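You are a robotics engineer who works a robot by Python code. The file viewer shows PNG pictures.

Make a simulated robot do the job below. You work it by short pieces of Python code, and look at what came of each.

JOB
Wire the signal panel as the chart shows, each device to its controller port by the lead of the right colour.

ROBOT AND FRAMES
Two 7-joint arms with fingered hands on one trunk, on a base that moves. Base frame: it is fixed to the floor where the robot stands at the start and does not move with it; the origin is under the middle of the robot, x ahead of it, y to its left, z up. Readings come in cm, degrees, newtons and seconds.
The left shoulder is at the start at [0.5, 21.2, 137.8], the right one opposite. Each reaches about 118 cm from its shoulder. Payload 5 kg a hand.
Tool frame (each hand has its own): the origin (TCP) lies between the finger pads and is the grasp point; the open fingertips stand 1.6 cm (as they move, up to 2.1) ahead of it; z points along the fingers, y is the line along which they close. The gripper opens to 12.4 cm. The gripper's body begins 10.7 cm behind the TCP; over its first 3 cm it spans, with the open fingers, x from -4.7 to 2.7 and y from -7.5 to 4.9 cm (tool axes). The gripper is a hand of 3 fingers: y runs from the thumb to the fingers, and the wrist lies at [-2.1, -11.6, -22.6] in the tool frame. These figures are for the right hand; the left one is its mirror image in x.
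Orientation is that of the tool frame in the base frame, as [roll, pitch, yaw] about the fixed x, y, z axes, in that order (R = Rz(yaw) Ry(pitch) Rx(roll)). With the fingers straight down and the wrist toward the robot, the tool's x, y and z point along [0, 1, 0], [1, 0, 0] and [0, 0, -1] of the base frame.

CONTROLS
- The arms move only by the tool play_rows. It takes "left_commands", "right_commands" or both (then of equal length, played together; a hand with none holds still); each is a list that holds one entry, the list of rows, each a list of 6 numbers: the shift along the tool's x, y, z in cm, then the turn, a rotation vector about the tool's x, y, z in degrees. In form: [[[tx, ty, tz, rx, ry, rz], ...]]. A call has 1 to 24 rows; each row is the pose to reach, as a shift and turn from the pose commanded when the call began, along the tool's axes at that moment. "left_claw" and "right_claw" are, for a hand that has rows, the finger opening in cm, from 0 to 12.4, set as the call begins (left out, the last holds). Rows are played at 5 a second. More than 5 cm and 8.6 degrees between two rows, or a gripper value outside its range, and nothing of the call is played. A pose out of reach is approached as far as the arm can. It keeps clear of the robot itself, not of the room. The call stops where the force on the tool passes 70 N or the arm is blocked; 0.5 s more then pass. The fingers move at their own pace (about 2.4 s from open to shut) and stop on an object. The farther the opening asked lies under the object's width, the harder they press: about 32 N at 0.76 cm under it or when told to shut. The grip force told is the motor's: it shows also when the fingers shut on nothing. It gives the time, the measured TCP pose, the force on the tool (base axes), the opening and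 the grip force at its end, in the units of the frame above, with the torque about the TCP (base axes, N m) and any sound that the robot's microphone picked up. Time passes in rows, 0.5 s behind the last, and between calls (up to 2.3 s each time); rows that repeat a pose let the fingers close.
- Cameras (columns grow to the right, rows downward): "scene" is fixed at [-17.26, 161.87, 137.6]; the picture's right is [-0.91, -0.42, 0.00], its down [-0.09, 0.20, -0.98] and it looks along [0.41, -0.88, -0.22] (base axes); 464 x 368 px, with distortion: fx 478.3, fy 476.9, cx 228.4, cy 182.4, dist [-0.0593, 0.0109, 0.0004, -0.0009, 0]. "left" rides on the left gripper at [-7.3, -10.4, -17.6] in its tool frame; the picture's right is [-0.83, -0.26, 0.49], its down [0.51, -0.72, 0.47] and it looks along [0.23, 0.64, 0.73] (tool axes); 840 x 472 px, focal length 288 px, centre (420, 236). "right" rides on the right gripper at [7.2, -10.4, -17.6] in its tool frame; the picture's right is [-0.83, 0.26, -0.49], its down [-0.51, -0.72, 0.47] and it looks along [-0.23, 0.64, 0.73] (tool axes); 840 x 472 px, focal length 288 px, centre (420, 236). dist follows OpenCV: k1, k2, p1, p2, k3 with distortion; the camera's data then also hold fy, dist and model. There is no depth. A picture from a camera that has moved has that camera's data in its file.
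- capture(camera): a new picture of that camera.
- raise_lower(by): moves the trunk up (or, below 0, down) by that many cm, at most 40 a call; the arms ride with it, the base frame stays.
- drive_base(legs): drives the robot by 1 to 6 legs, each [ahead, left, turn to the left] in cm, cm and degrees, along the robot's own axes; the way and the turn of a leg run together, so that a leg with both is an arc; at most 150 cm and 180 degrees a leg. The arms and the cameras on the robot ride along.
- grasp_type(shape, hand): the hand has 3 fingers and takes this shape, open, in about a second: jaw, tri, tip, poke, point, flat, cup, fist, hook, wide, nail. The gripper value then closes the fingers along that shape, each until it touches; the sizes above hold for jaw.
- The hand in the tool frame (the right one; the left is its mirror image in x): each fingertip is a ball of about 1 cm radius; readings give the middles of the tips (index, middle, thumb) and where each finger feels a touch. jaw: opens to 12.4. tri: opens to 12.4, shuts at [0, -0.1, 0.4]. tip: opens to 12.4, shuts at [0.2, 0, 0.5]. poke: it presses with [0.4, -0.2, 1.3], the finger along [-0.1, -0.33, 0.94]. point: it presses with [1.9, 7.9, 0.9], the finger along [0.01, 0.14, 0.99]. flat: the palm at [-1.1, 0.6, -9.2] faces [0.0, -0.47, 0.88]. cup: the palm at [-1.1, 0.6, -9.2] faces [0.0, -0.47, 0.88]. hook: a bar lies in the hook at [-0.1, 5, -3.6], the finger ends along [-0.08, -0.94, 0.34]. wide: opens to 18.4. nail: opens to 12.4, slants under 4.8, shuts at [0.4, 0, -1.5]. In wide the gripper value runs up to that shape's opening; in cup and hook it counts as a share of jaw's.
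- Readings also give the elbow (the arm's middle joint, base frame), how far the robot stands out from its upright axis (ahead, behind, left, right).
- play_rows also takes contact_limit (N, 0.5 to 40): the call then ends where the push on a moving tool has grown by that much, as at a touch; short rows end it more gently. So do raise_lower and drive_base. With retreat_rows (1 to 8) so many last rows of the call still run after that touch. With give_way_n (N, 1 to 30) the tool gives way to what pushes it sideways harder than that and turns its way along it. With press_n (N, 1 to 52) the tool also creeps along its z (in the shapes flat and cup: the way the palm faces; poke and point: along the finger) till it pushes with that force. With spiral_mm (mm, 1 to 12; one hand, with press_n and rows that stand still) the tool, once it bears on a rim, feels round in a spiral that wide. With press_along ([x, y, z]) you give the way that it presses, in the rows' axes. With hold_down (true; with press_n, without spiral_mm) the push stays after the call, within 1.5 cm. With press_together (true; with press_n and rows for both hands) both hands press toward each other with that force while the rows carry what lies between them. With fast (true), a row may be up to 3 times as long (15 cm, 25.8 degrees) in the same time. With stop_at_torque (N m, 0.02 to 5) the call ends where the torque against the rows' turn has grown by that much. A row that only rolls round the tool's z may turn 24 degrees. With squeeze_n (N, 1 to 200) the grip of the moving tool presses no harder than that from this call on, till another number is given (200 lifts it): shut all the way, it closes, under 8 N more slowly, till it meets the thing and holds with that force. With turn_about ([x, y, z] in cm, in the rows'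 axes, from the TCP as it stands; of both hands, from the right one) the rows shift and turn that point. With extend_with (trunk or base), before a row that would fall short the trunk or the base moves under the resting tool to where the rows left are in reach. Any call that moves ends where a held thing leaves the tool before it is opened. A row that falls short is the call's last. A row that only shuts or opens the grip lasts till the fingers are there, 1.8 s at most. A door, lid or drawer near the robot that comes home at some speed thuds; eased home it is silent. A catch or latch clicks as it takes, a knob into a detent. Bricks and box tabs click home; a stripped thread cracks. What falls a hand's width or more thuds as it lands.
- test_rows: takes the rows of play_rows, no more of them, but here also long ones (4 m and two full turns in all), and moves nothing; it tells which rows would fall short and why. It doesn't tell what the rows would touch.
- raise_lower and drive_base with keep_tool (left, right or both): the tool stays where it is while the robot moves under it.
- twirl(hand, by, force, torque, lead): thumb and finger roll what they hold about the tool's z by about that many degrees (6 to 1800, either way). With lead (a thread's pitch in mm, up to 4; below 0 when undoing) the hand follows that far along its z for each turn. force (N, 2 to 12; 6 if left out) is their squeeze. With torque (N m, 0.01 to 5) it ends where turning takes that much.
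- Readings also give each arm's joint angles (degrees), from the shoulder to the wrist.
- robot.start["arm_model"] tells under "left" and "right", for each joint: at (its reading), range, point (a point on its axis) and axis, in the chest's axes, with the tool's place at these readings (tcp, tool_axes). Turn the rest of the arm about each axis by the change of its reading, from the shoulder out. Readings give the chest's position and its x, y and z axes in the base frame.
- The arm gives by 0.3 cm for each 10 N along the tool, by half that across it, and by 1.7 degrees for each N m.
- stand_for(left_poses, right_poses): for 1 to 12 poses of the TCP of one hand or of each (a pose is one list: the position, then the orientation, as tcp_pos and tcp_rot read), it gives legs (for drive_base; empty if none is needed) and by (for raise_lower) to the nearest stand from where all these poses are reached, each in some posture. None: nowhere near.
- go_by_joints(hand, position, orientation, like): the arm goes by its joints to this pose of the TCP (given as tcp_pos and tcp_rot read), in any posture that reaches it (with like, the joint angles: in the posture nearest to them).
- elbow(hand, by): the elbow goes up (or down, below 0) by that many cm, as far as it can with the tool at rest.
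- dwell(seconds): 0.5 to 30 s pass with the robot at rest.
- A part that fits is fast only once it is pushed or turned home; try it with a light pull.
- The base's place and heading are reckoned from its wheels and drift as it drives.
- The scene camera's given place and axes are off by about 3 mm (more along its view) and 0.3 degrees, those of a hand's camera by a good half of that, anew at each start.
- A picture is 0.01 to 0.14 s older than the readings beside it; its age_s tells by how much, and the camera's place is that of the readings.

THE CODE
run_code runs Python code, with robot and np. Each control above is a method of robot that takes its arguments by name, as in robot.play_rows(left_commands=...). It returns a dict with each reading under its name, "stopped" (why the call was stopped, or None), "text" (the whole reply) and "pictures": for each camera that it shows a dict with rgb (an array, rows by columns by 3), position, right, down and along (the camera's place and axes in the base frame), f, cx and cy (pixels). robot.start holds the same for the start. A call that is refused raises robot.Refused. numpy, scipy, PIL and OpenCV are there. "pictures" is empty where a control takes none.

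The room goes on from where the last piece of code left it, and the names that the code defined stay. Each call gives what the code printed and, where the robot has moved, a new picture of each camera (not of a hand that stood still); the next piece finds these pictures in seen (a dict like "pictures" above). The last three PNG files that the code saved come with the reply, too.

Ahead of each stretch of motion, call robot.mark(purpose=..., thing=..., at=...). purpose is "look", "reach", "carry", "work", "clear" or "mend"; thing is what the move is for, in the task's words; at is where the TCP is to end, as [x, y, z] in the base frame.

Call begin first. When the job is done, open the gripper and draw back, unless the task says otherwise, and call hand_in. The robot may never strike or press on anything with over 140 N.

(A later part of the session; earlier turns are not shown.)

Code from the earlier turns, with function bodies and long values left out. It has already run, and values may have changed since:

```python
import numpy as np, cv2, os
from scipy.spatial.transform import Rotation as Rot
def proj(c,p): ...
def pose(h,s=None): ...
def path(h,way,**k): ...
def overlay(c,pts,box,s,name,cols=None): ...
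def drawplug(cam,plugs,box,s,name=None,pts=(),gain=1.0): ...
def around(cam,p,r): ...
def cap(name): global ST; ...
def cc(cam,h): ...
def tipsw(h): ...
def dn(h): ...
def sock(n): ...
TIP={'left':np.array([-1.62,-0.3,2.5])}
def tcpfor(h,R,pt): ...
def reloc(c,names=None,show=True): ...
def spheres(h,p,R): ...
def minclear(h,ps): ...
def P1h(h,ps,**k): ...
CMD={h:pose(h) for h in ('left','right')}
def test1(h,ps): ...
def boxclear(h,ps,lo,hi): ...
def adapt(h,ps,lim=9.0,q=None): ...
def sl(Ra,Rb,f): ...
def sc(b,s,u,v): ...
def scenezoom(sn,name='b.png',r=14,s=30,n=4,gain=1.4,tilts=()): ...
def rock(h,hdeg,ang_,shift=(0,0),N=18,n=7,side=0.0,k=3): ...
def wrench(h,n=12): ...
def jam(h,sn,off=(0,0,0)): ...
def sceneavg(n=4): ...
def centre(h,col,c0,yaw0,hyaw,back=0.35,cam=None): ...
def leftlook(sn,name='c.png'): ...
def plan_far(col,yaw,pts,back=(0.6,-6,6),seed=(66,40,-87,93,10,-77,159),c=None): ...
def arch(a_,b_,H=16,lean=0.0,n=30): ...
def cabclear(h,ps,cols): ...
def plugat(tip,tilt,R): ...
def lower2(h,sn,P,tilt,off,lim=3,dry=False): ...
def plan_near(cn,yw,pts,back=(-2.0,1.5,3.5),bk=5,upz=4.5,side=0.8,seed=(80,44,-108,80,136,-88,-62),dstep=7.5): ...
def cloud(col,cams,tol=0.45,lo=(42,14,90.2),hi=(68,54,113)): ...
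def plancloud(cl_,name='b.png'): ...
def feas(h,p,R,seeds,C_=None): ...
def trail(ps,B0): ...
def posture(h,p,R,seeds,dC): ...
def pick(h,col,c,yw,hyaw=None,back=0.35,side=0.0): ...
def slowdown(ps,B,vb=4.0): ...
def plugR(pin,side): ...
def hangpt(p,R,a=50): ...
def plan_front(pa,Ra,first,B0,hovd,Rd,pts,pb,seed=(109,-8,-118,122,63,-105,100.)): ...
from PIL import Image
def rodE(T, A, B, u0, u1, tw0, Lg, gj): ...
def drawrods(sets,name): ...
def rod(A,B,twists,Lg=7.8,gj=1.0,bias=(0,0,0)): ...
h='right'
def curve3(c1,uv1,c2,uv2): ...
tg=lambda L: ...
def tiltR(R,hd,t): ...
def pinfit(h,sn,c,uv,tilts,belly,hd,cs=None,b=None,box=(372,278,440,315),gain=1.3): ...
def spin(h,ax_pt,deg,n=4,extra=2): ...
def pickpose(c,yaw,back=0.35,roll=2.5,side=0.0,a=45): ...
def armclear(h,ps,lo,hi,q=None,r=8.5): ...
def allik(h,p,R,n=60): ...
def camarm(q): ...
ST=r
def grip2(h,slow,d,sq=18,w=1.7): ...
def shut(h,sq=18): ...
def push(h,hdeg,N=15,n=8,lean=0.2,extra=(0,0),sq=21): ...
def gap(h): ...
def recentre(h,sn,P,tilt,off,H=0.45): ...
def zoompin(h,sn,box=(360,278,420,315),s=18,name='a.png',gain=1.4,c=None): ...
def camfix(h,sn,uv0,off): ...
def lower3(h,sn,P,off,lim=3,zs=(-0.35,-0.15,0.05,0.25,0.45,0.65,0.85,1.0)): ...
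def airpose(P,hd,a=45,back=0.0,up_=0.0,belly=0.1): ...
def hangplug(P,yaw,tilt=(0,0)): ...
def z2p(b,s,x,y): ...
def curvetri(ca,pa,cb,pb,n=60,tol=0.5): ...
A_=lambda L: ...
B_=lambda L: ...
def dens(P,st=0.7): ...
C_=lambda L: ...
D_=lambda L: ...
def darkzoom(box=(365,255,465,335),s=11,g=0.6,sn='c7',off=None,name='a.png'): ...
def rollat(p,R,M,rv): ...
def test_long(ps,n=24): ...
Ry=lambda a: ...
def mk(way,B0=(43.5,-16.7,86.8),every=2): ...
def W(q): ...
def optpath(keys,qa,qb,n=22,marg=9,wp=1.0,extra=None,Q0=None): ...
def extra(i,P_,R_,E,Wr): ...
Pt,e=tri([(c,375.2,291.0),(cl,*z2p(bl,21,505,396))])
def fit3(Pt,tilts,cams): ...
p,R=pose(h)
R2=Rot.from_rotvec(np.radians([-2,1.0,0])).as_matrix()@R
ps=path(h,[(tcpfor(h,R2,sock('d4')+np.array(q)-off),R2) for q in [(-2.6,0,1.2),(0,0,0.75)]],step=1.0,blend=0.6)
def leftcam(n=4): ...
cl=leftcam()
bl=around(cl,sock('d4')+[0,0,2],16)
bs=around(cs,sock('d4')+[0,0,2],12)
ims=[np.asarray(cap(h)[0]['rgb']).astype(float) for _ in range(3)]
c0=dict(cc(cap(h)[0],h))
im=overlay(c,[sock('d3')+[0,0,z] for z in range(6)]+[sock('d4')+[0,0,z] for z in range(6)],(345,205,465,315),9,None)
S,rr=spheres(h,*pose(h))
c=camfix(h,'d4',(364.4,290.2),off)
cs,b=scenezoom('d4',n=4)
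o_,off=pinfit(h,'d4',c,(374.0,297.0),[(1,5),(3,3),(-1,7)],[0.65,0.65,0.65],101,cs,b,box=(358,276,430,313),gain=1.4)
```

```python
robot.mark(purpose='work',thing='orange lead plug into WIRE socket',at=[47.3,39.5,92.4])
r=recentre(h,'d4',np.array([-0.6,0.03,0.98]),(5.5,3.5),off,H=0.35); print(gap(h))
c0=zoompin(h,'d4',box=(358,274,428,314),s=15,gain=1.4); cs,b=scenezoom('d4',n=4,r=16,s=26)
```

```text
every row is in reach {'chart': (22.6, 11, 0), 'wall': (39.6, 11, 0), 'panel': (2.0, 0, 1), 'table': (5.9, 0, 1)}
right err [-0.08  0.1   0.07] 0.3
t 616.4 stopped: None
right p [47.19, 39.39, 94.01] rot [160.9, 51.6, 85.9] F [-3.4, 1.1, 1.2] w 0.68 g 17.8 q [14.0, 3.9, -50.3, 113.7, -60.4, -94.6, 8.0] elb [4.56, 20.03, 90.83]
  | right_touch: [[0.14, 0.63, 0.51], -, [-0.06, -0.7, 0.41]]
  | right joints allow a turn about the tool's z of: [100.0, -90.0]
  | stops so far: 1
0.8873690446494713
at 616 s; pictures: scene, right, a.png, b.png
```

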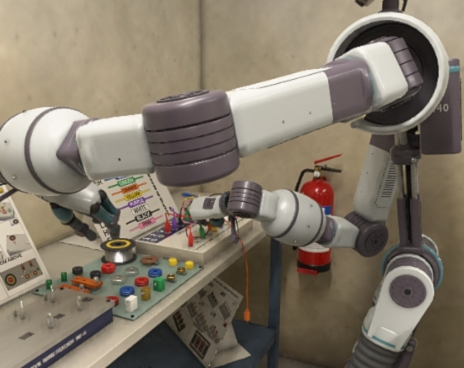

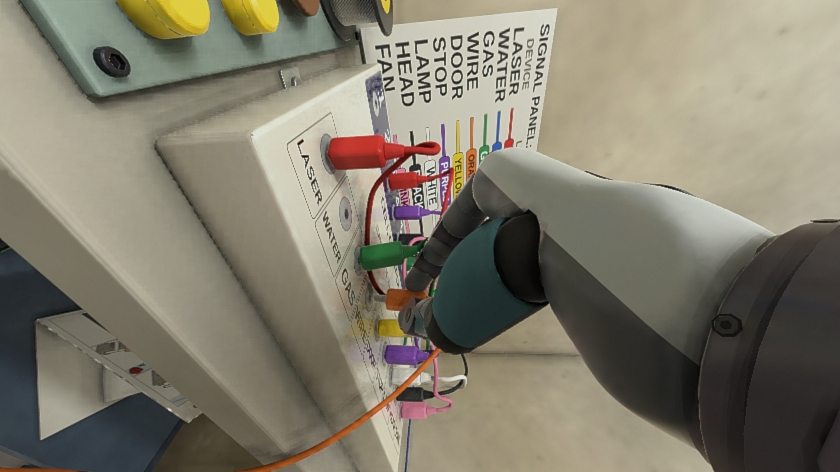

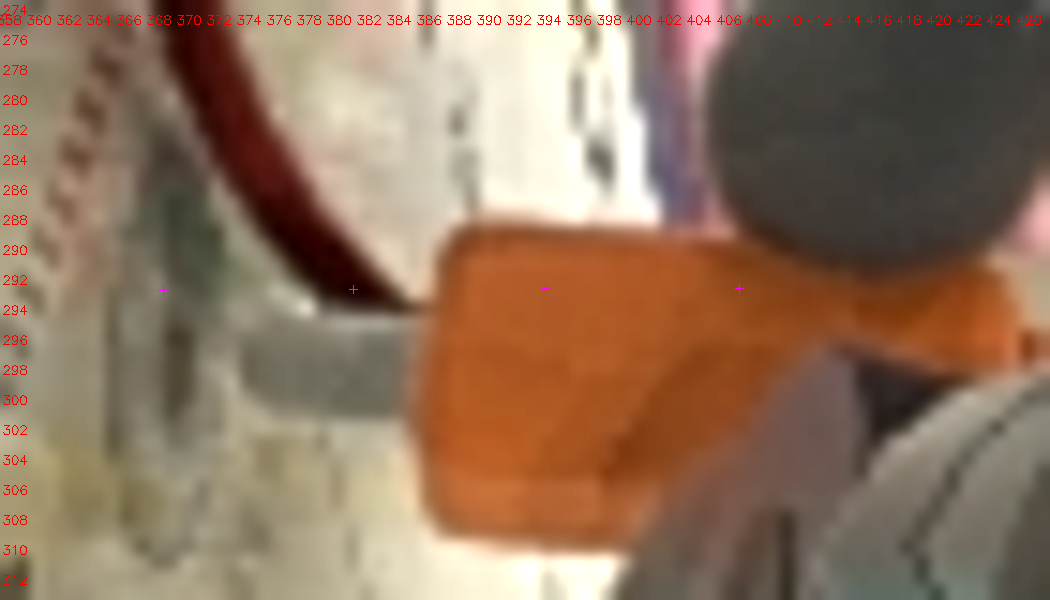

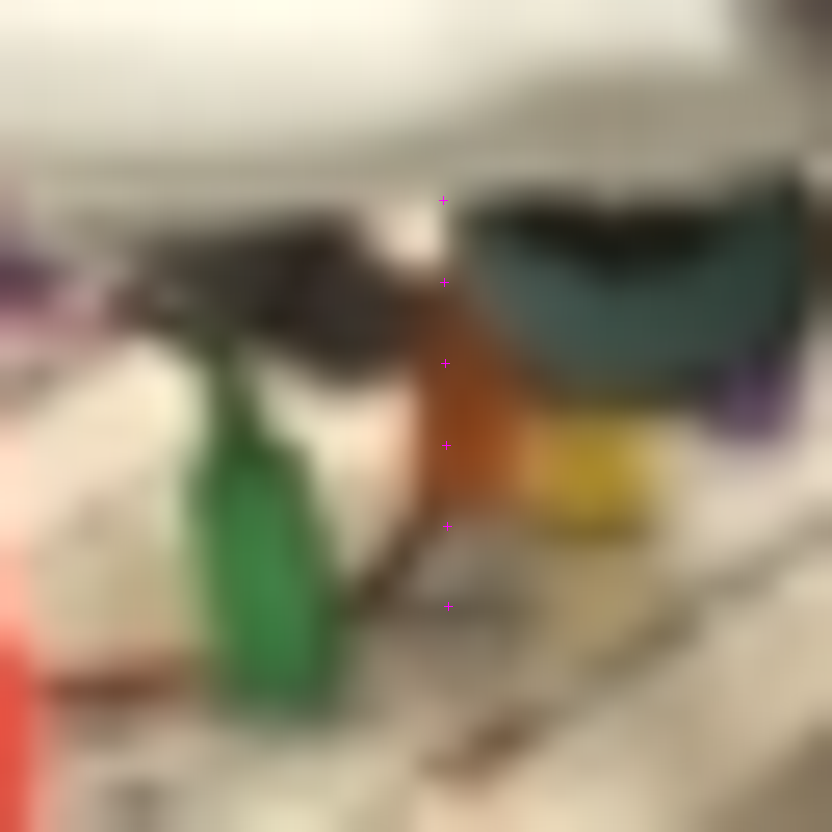

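```python
p,R=CMD[h]
r=P1h(h,[(p-[0,0,0.2],R),(p-[0,0,0.4],R)]+[(p-[0,0,0.45],R)]*3,press_n=5,press_along=dn(h)); print(pose(h)[0]+pose(h)[1]@TIP[h]+off-sock('d4'),gap(h))
c0=zoompin(h,'d4',box=(358,274,428,314),s=15,gain=1.4); jam(h,'d4',off)
```

```text
right err [-0.05  0.    0.07] 0.4
t 617.6 stopped: None
right p [47.22, 39.29, 93.56] rot [160.8, 51.5, 85.9] F [-1.7, 1.2, 3.7] w 0.68 g 18.1 q [13.8, 4.0, -50.3, 113.4, -60.5, -94.3, 8.6] elb [4.68, 20.08, 90.66]
  | left_mean force: [0.11, 0.18, 0.17]
  | right_mean force: [-2.21, 1.34, 2.91]
  | right_touch: [[0.18, 0.67, 0.47], -, [-0.05, -0.79, 0.44]]
  | right joints allow a turn about the tool's z of: [100.0, -100.0]
  | stops so far: 1
[-0.03  0.   -0.03] 0.8873690446494713
F [-1.7  1.2  3.7] T [ 14. -14.   6.] top pressed toward (N cm): [19.2 12.2]
at 618 s; pictures: scene, right, a.png
```

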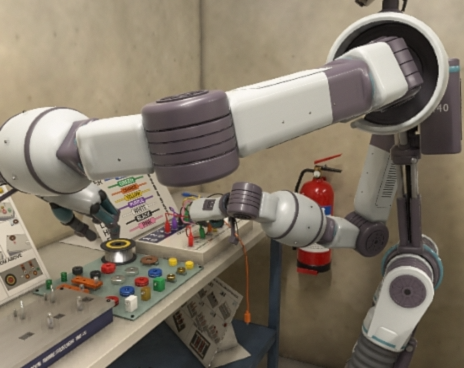

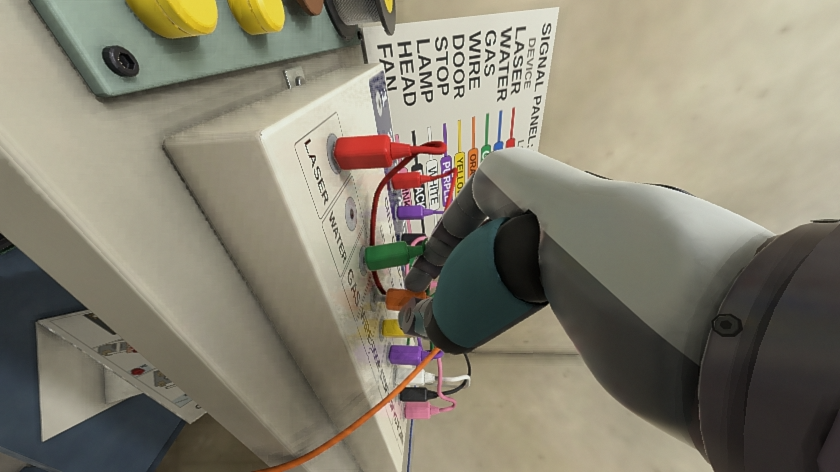

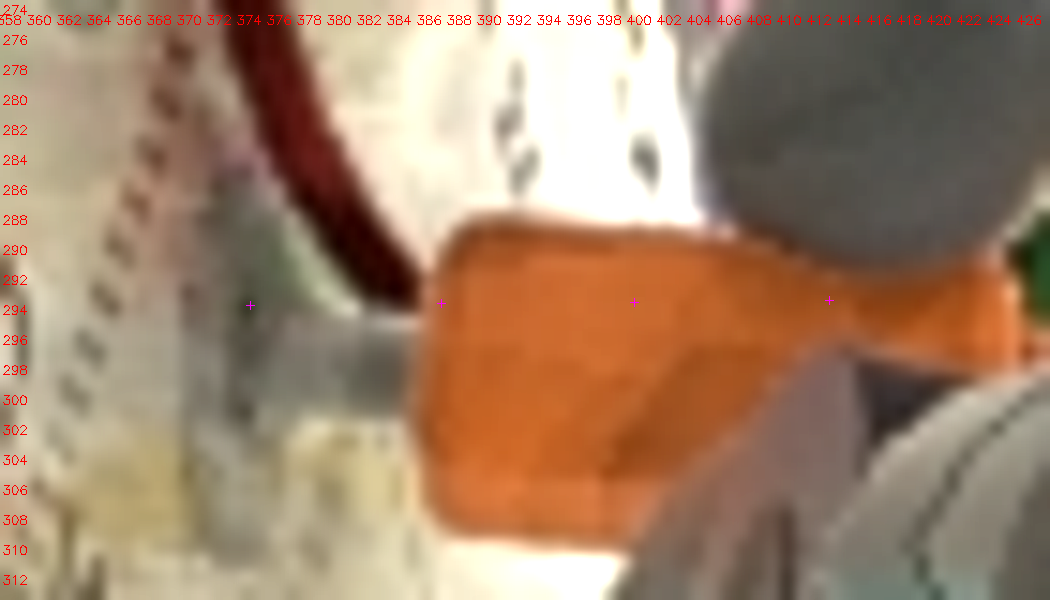

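```python
p,R=CMD[h]
r=P1h(h,[(p+[0.03,0,0],R)]*4,press_n=8,press_along=dn(h)); print(pose(h)[0]+pose(h)[1]@TIP[h]+off-sock('d4'),gap(h))
c0=zoompin(h,'d4',box=(358,274,428,314),s=15,gain=1.4); jam(h,'d4',off)
```

```text
right err [ 0.09  0.23 -0.09] 0.13
t 621.2 stopped: None
right p [47.34, 39.52, 93.47] rot [160.6, 51.5, 85.7] F [-2.2, 0.8, 7.2] w 0.68 g 18.3 q [13.7, 4.1, -50.3, 113.2, -60.5, -94.1, 8.9] elb [4.5, 20.04, 90.82]
  | left_mean force: [0.15, 0.26, 0.36]
  | right_mean force: [-2.59, 0.77, 5.3]
  | right_touch: [[0.25, 0.57, 0.54], -, [-0.12, -0.76, 0.45]]
  | right joints allow a turn about the tool's z of: [100.0, -100.0]
  | stops so far: 1
[ 0.1   0.23 -0.12] 0.7977312236882228
F [-2.2  0.8  7.2] T [14. -9.  9.] top pressed toward (N cm): [15.5 18. ]
at 621 s; pictures: scene, a.png
```

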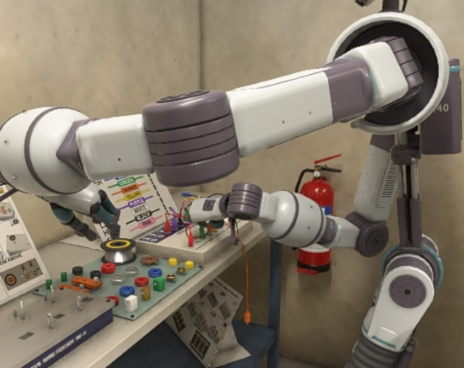

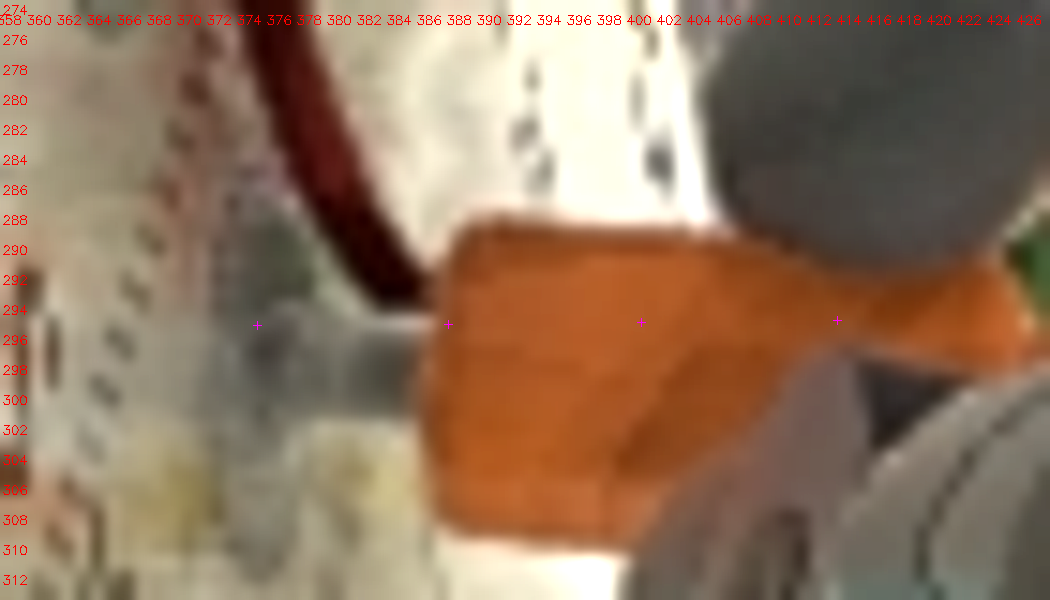

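```python
cl=leftcam(8)
for sn,uv in (('d5',(371.2,404.1)),('d3',(384.6,399.9)),('d1',(400.1,394.0))): print(sn,proj(cl,sock(sn)+[0,0,1.4]),uv)
print(proj(cl,sock('d2')),proj(cl,sock('d4')+[0,0,2.3]),proj(cl,sock('d4')+[1,0,2.3]))
bx=(356,388,416,412)
im=np.clip(overlay(cl,[sock('d4')+[0,0,z] for z in range(5)]+[sock('d2'),sock('d1')],bx,20,None)*1.4,0,255).astype(np.uint8)
for v in range(bx[1],bx[3],2): cv2.putText(im,str(v),(2,int((v-bx[1])*20)+14),0,0.42,(0,255,255),1)
Image.fromarray(im).save('a.png')
a_=np.asarray(cl['rgb']).astype(int)
for u in (366,368,370): print(u,[(v,int(a_[v,u,0]),int(a_[v,u,2])) for v in range(395,407)])
cs,b=scenezoom('d4',n=8,r=12,s=32)
```

```text
d5 [375.15 403.61] (371.2, 404.1)
d3 [386.79 399.43] (384.6, 399.9)
d1 [400.83 394.39] (400.1, 394.0)
[400.12 397.2 ] [376.7  401.55] [376.43 406.97]
366 [(395, 129, 104), (396, 137, 113), (397, 85, 64), (398, 57, 39), (399, 56, 40), (400, 56, 44), (401, 81, 72), (402, 86, 80), (403, 83, 80), (404, 80, 78), (405, 75, 75), (406, 74, 76)]
368 [(395, 161, 135), (396, 125, 96), (397, 117, 86), (398, 154, 116), (399, 159, 117), (400, 144, 105), (401, 115, 85), (402, 92, 70), (403, 88, 73), (404, 86, 79), (405, 71, 68), (406, 68, 69)]
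370 [(395, 46, 33), (396, 53, 34), (397, 76, 42), (398, 105, 48), (399, 117, 43), (400, 115, 37), (401, 113, 45), (402, 111, 58), (403, 110, 75), (404, 101, 80), (405, 90, 76), (406, 80, 70)]
at 621 s; pictures: a.png, b.png
```

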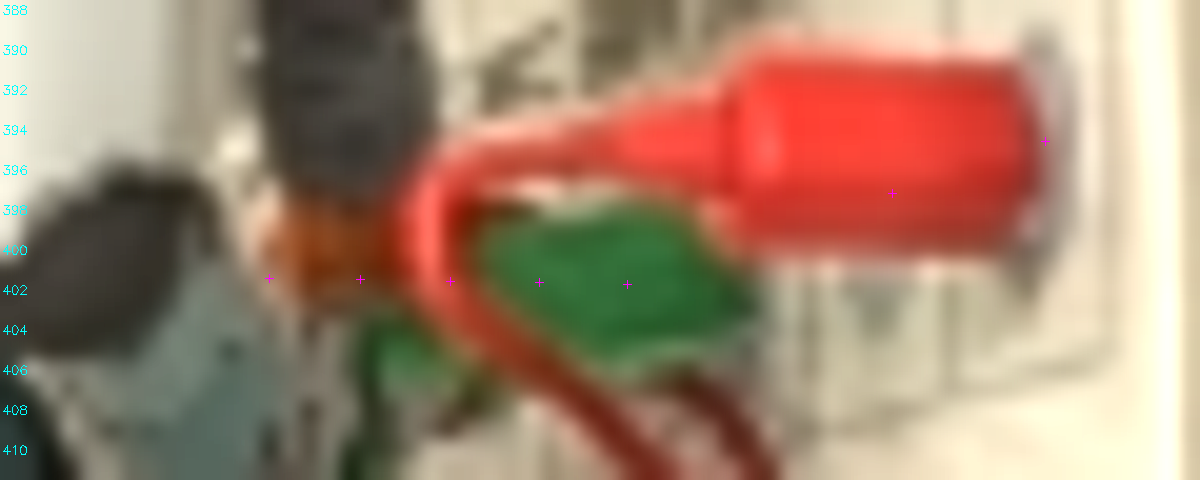

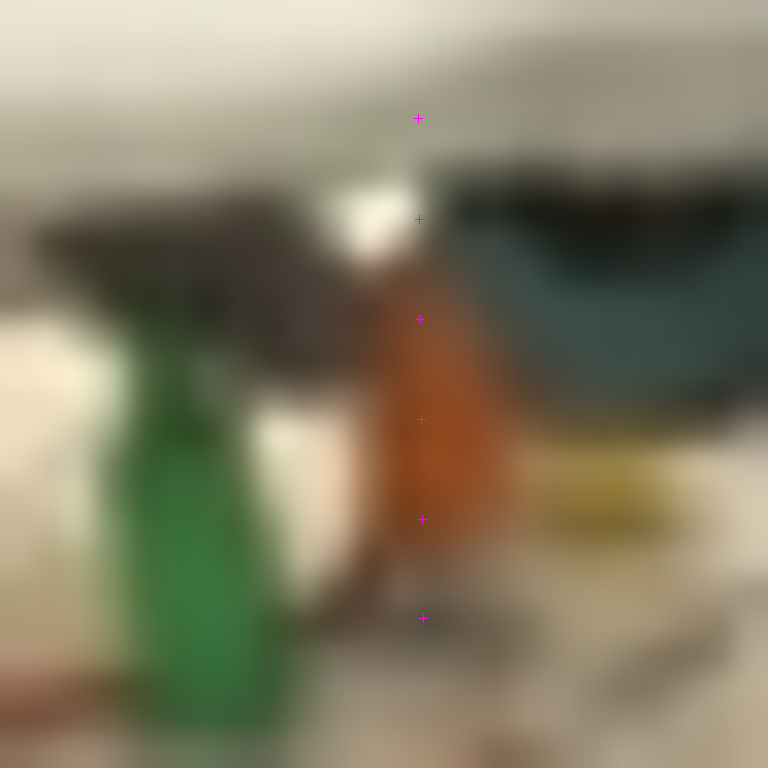

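```python
p,R=CMD[h]; p=np.array([47.28,39.40,p[2]]); d=np.array([0.19,-0.19,0])
r=P1h(h,[(p+[0,0,0.25],R),(p+d+[0,0,0.25],R),(p+d+[0,0,0.05],R)],quiet=True); print(pose(h)[0],r[h+'_wrist_force'])
CMD[h]=(p+d+[0,0,0.05],R)
r=P1h(h,[(p+d,R)]*5,press_n=8,press_along=dn(h)); print(pose(h)[0]+pose(h)[1]@TIP[h]+off-sock('d4'),gap(h))
c0=zoompin(h,'d4',box=(358,274,428,314),s=15,gain=1.4); jam(h,'d4',off)
```

```text
[47.38 39.08 93.41] [-4.1, 1.3, 5.5]
right err [-0.09 -0.13 -0.11] 0.14
t 623.2 stopped: None
right p [47.38, 39.08, 93.36] rot [160.5, 51.4, 85.7] F [-1.5, 2.1, 7.4] w 0.68 g 17.5 q [13.6, 4.4, -50.0, 113.3, -60.3, -93.7, 9.0] elb [4.48, 19.59, 90.77]
  | left_mean force: [0.18, 0.07, 0.06]
  | right_mean force: [-2.5, 1.97, 6.32]
  | right_touch: [[0.26, 0.59, 0.49], -, [-0.07, -0.84, 0.43]]
  | right joints allow a turn about the tool's z of: [100.0, -100.0]
  | stops so far: 1
[ 0.14 -0.2  -0.23] 0.7977312236882228
F [-1.5  2.1  7.4] T [ 17. -15.  16.] top pressed toward (N cm): [19.  13.4]
at 623 s; pictures: scene, right, a.png
```

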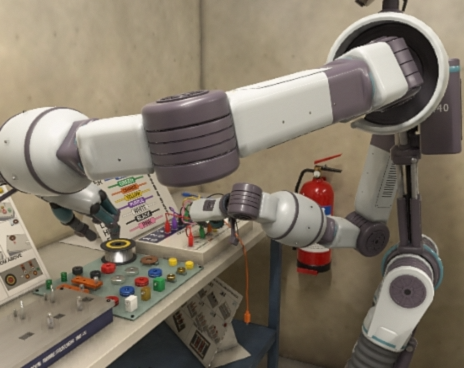

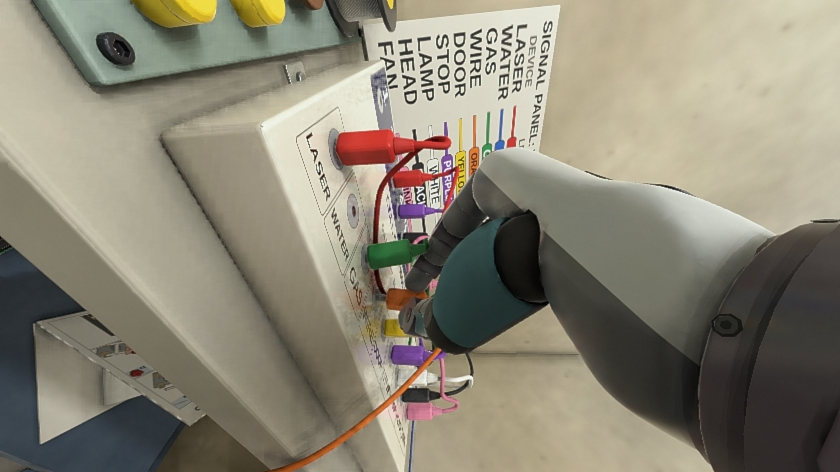

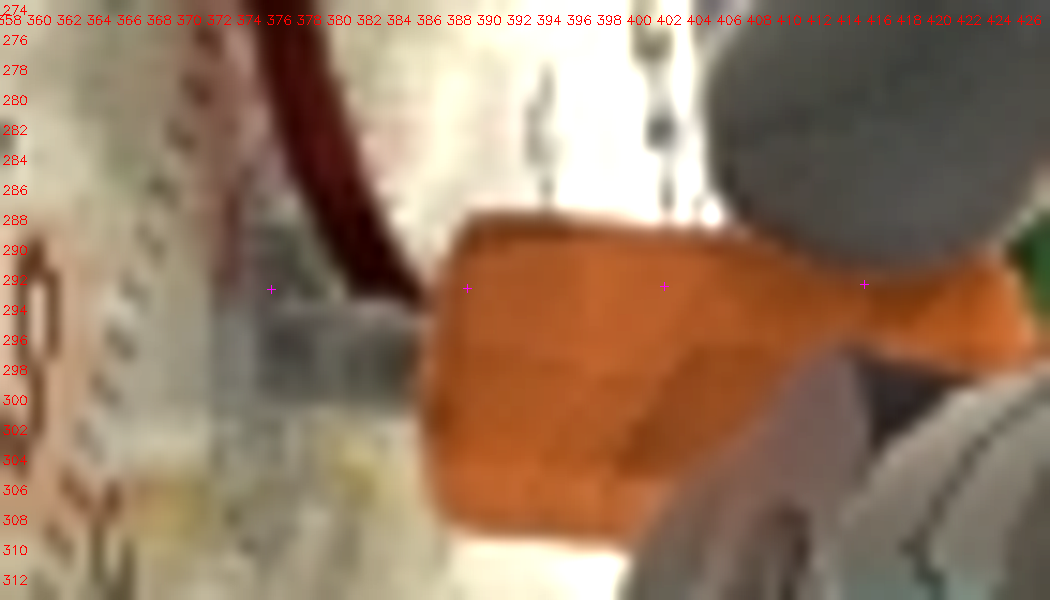

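```python
robot.mark(purpose='mend',thing='green lead caught round the index finger at WIRE',at=[46.2,40.1,97.8])
p,R=pose(h); R=CMD[h][1]; CMD[h]=(p,R); TIP[h]=R.T@(sock('d4')+[0,0,-0.13]-off-p)
ps=path(h,[(tcpfor(h,R,sock('d4')+np.array(q)-off),R) for q in [(0,0,0.7),(-1.5,0.8,2.0),(-1.2,0.8,4.3)]],step=1.1,blend=0.5); print(len(ps),test1(h,ps))
r=P1h(h,ps); print(gap(h))
c0=cc(cap(h)[0],h); c=reloc(c0); off=c['position']-c0['position']
im=overlay(c,[sock('d3')+[0,0,z] for z in range(6)]+[sock('d4')+[0,0,z] for z in range(6)],(305,205,445,325),8,None); Image.fromarray((255*(im/255.)**0.8).astype(np.uint8)).save('a.png')
cs=sceneavg(4); Image.fromarray(np.clip(overlay(cs,[sock('d3')+[0,0,z] for z in range(6)],(175,200,235,255),14,None)*1.4,0,255).astype(np.uint8)).save('b.png')
cl=leftcam(); Image.fromarray(np.clip(overlay(cl,[sock('d3')+[0,0,z] for z in range(6)],(335,375,415,445),11,None)*1.3,0,255).astype(np.uint8)).save('c.png')
```

```text
6 every row is in reach
right err [ 0.11 -0.11 -0.65] 0.48
t 625.5 stopped: None
right p [46.29, 39.77, 97.14] rot [160.9, 51.8, 85.9] F [-0.4, 0.9, 0.3] w 0.74 g 7.5 q [14.2, 2.4, -50.4, 116.9, -61.7, -96.7, 3.9] elb [5.23, 21.53, 90.65]
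  | right_touch: [[0.16, 0.62, 0.53], -, [-0.18, -0.85, 0.38]]
  | right joints allow a turn about the tool's z of: [100.0, -90.0]
  | stops so far: 1
0.9825827733694168
reloc [('c1', [-0.08, -0.5]), ('d2', [-0.06, -0.49])] [ 0.04  0.46  0.    0.03 -0.01  0.07] 0.0366181724083674
at 627 s; pictures: scene, right, a.png, b.png, c.png
```

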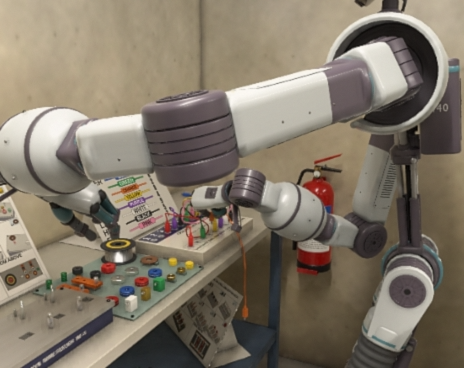

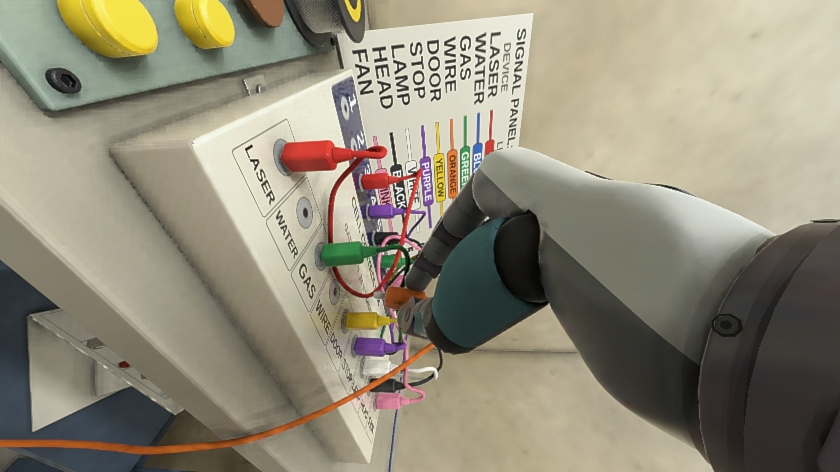

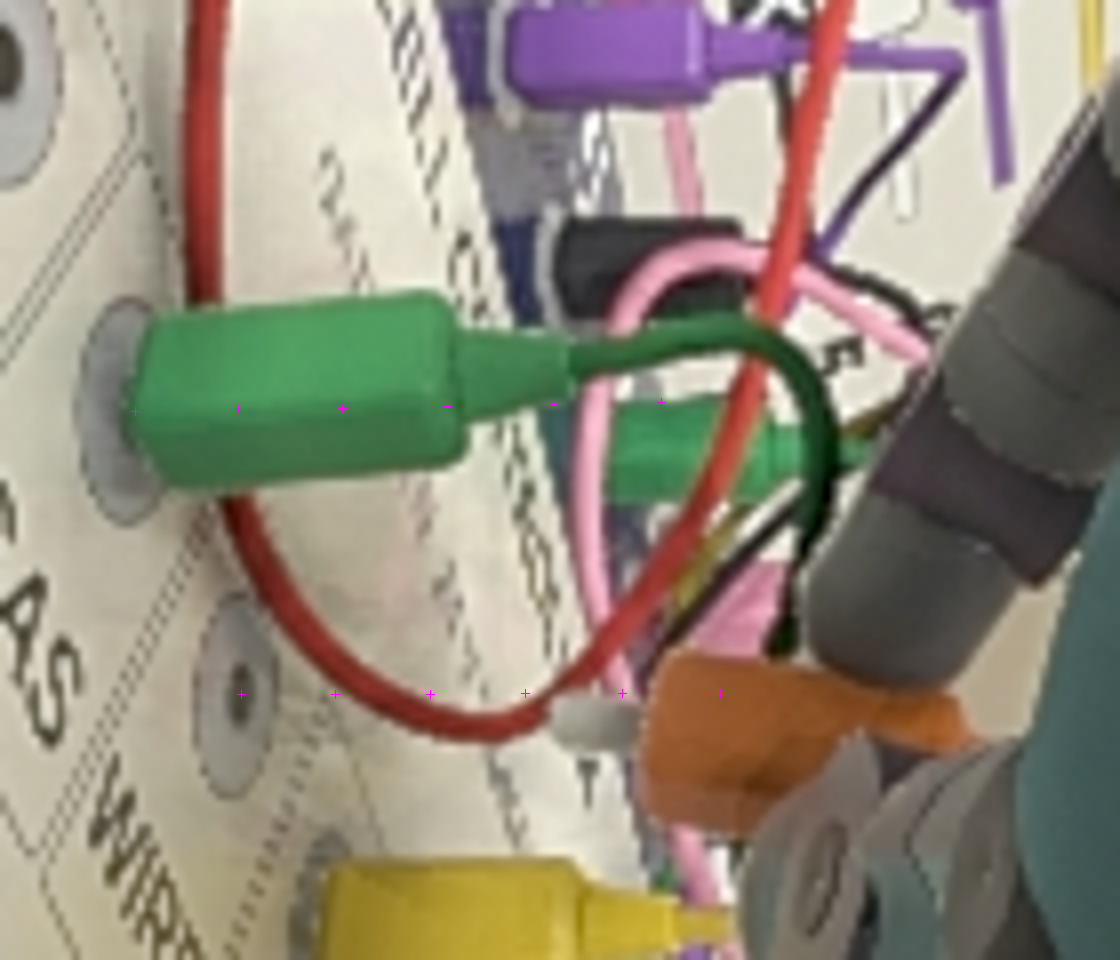

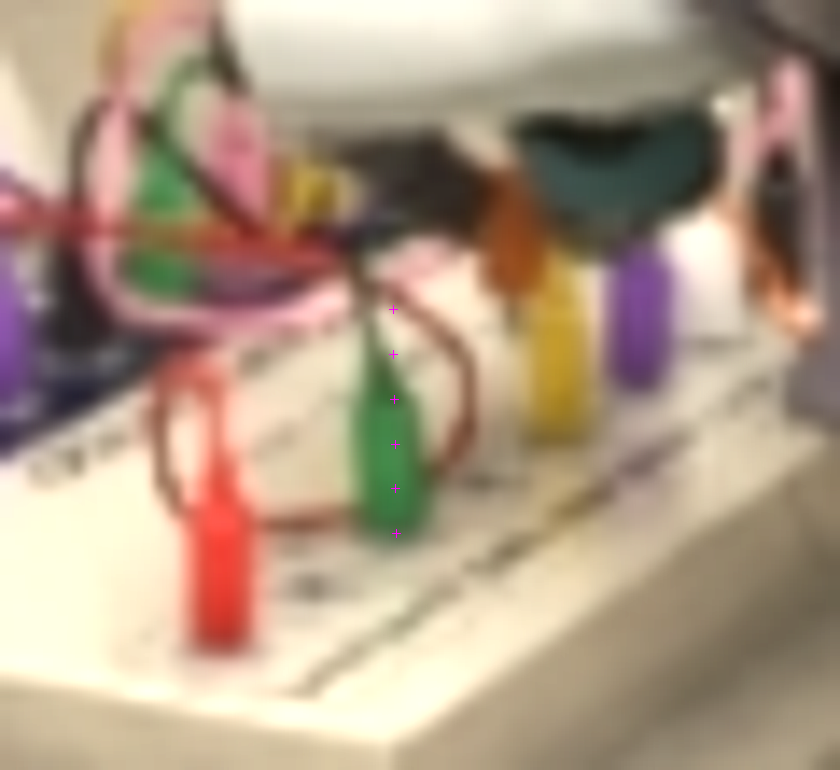

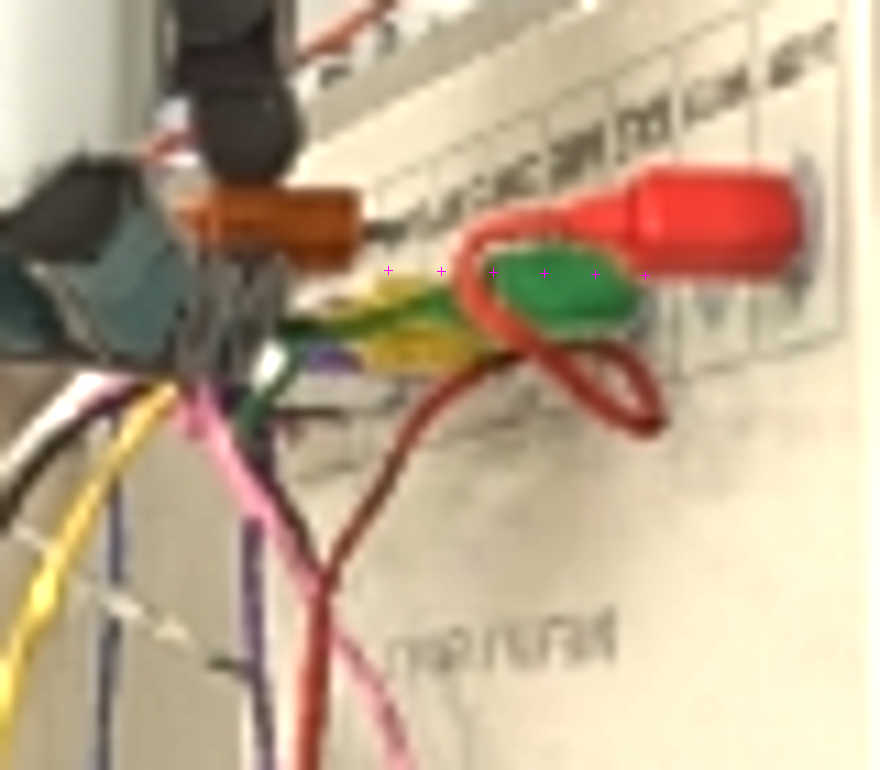

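```python
cl2=dict(cl); cl2['position']=cl['position']-0.08*np.array(cl['down'])
gl=[z2p((335,375),11,x,y) for x,y in [(450,300),(400,315),(350,327),(300,330),(275,325),(270,345),(290,370),(270,395),(245,425)]]
o_=curvetri(c,[z2p((305,205),8,x,y) for x,y in [(620,352),(720,325),(790,355),(820,430),(818,500),(795,580),(785,640)]],cl2,gl,tol=0.5)
print(sock('d3'),np.array(tipsw(h))+off)
c1_=zoompin(h,'d4',box=(358,274,428,314),s=15,gain=1.4)
```

```text
[382.1 248.6] [([48.3, 42.9, 94.5], np.float64(0.0))]
[394.6 245.2] [([48.5, 43.0, 95.5], np.float64(0.0))]
[403.3 248.9] [([48.5, 42.6, 96.1], np.float64(0.0)), ([49.1, 42.0, 96.2], np.float64(0.29))]
[407.1 258.3] [([48.5, 41.7, 96.2], np.float64(0.0)), ([49.1, 41.2, 96.2], np.float64(0.07))]
[406.8 267.1] [([48.4, 40.9, 96.1], np.float64(0.0)), ([49.0, 40.4, 96.0], np.float64(0.01))]
[403.9 277.1] [([48.3, 39.9, 95.8], np.float64(0.0)), ([48.9, 39.3, 95.7], np.float64(0.04))]
[402.7 284.6] [([48.2, 39.2, 95.6], np.float64(0.0)), ([48.8, 38.5, 95.5], np.float64(0.03))]
[47.69 42.76 90.  ] [[ 47.78  40.28  96.9 ]
 [ 44.06  44.97 102.23]
 [ 44.9   39.51  96.75]]
at 627 s; pictures: a.png
```

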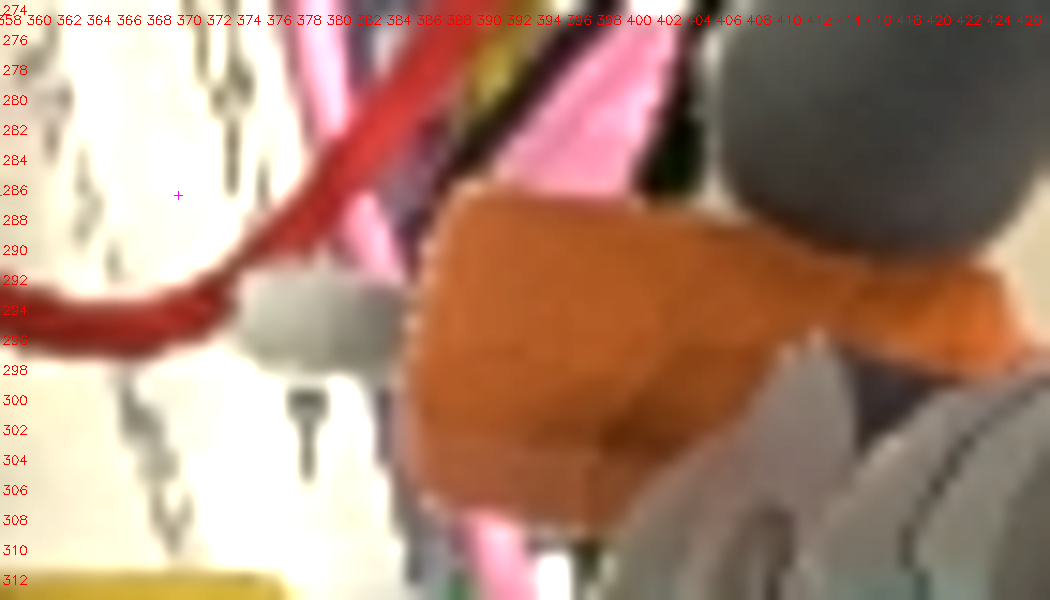

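```python
robot.mark(purpose='work',thing='orange lead plug into WIRE socket',at=[47.3,39.3,92.4])
p,R=CMD[h]; print(p+R@TIP[h]+off-sock('d4'))
ps=path(h,[(tcpfor(h,R,sock('d4')+np.array(q)-off),R) for q in [(-0.95,0.4,4.7),(-0.3,0,4.6),(-0.15,0,2.5),(0.05,-0.1,0.7)]],step=1.0,blend=0.4); print(len(ps))
r=P1h(h,ps); print(gap(h),r[h+'_torque'])
c0=zoompin(h,'d4',box=(358,274,428,314),s=15,gain=1.4,name='c.png'); c=reloc(c0); off=c['position']-c0['position']
im=overlay(c,[sock('d3')+[0,0,z] for z in range(6)]+[sock('d4')+[0,0,z] for z in range(6)],(335,205,465,325),8,None); Image.fromarray((255*(im/255.)**0.8).astype(np.uint8)).save('a.png')
cl=leftcam(); cs=sceneavg(4); Image.fromarray(np.hstack([np.clip(overlay(cl,[sock('d4')+[0,0,z] for z in range(6)],(345,380,405,430),11,None)*1.3,0,255).astype(np.uint8),np.clip(overlay(cs,[sock('d4')+[0,0,z] for z in range(6)],(185,200,235,250),11,None)*1.4,0,255).astype(np.uint8)])).save('b.png')
```

```text
[-1.17  0.72  3.61]
7
right err [-0.05 -0.02  0.09] 0.1
t 629.2 stopped: None
right p [47.46, 38.93, 94.32] rot [160.9, 51.8, 85.8] F [-0.5, -0.1, 0.3] w 0.75 g 8.3 q [13.8, 3.8, -49.5, 114.1, -60.6, -94.3, 7.2] elb [4.53, 20.21, 91.0]
  | right_touch: [[0.31, 0.6, 0.5], -, [-0.04, -0.61, 0.44]]
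  | right joints allow a turn about the tool's z of: [100.0, -90.0]
  | stops so far: 1
0.9825827733694168 [-0.01, -0.01, -0.03]
reloc [('c1', [-0.32, -0.36]), ('d2', [-0.16, -0.35])] [ 0.06  0.38  0.03  0.03 -0.07  0.04] 0.07818403342088232
at 631 s; pictures: scene, right, c.png, a.png, b.png
```

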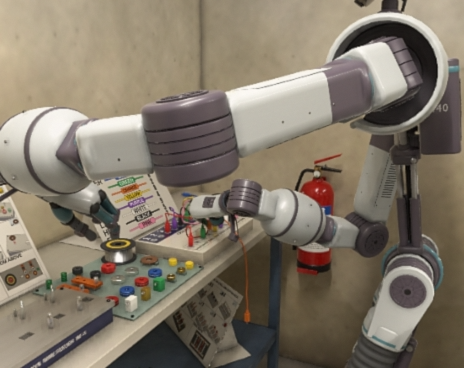

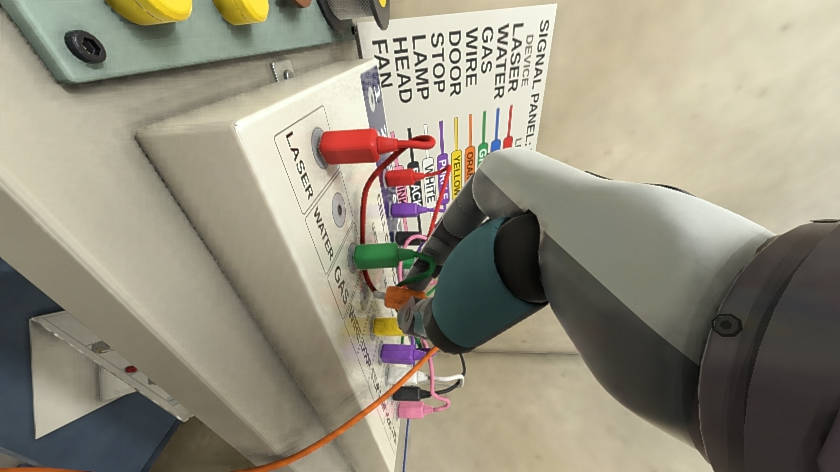

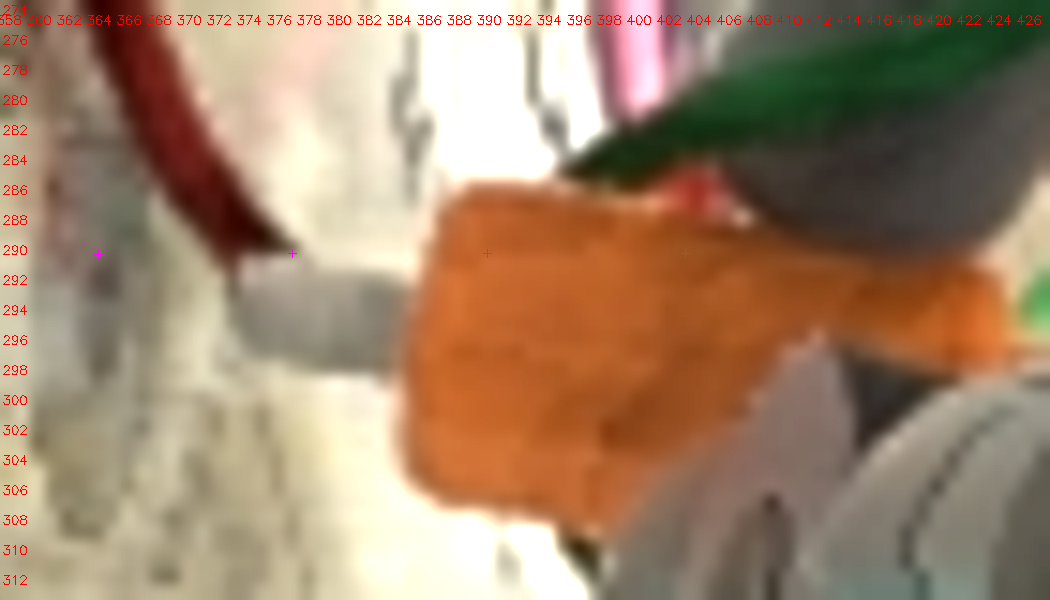

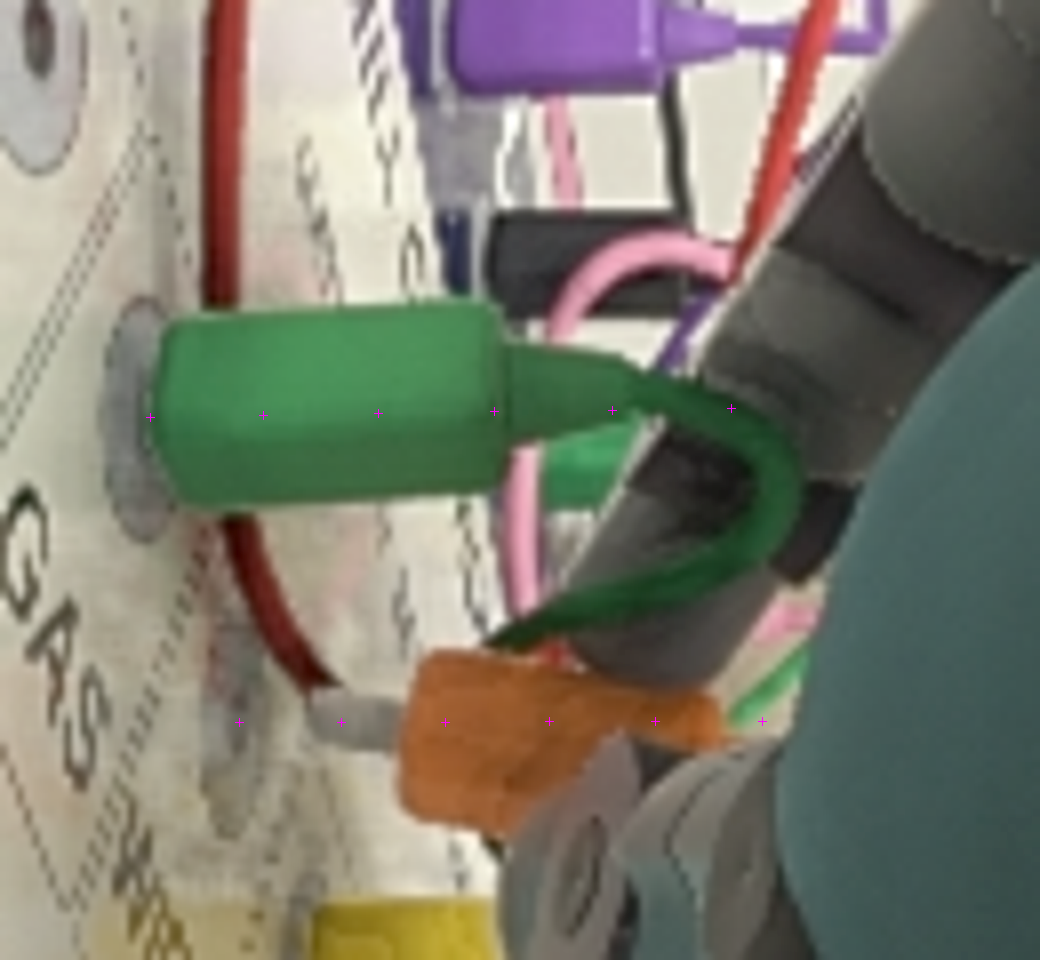

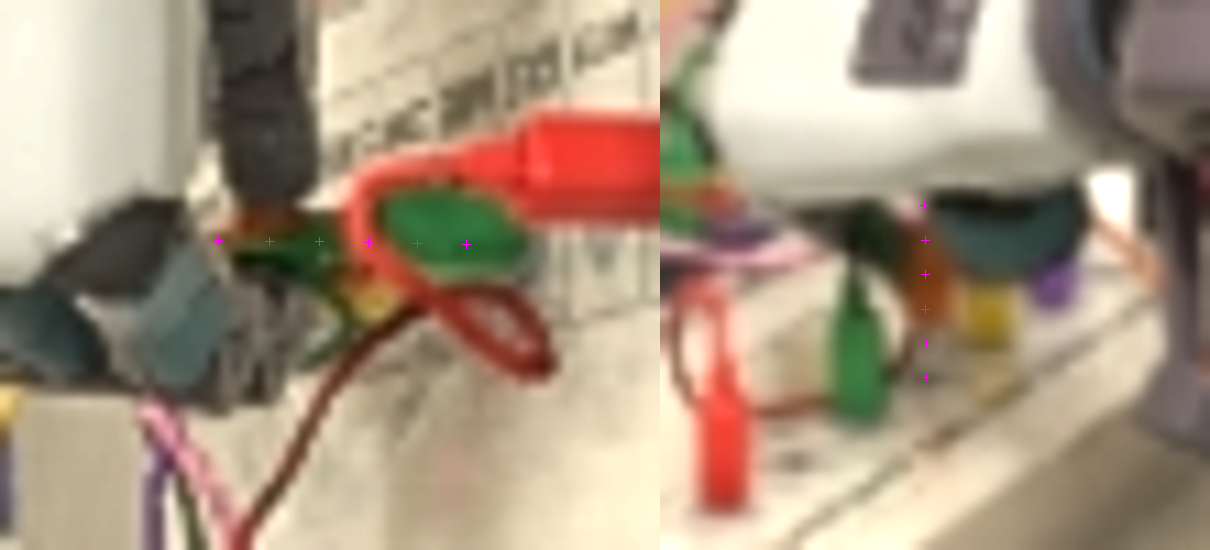

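```python
c=camfix(h,'d4',(363.8,294.8),off); cs,b=scenezoom('d4',n=8)
o_,off=pinfit(h,'d4',c,(373.0,294.0),[(-8,-3),(-5,-6),(-10,-1)],[0.65,0.65,0.65],101,cs,b,box=(358,276,430,313),gain=1.4)
```

```text
(-8, -3) 0.65 pin [ 0.48 -0.44  0.53] len 3.58 miss [0.01 0.01 0.  ]
(-5, -6) 0.65 pin [ 0.3  -0.24  0.61] len 3.50 miss [0.03 0.02 0.  ]
(-10, -1) 0.65 pin [ 0.6  -0.57  0.48] len 3.65 miss [-0.01 -0.   -0.  ]
mid [-0.15  0.01  4.08] off [0.06 0.38 0.07]
at 632 s; pictures: a.png, b.png
```

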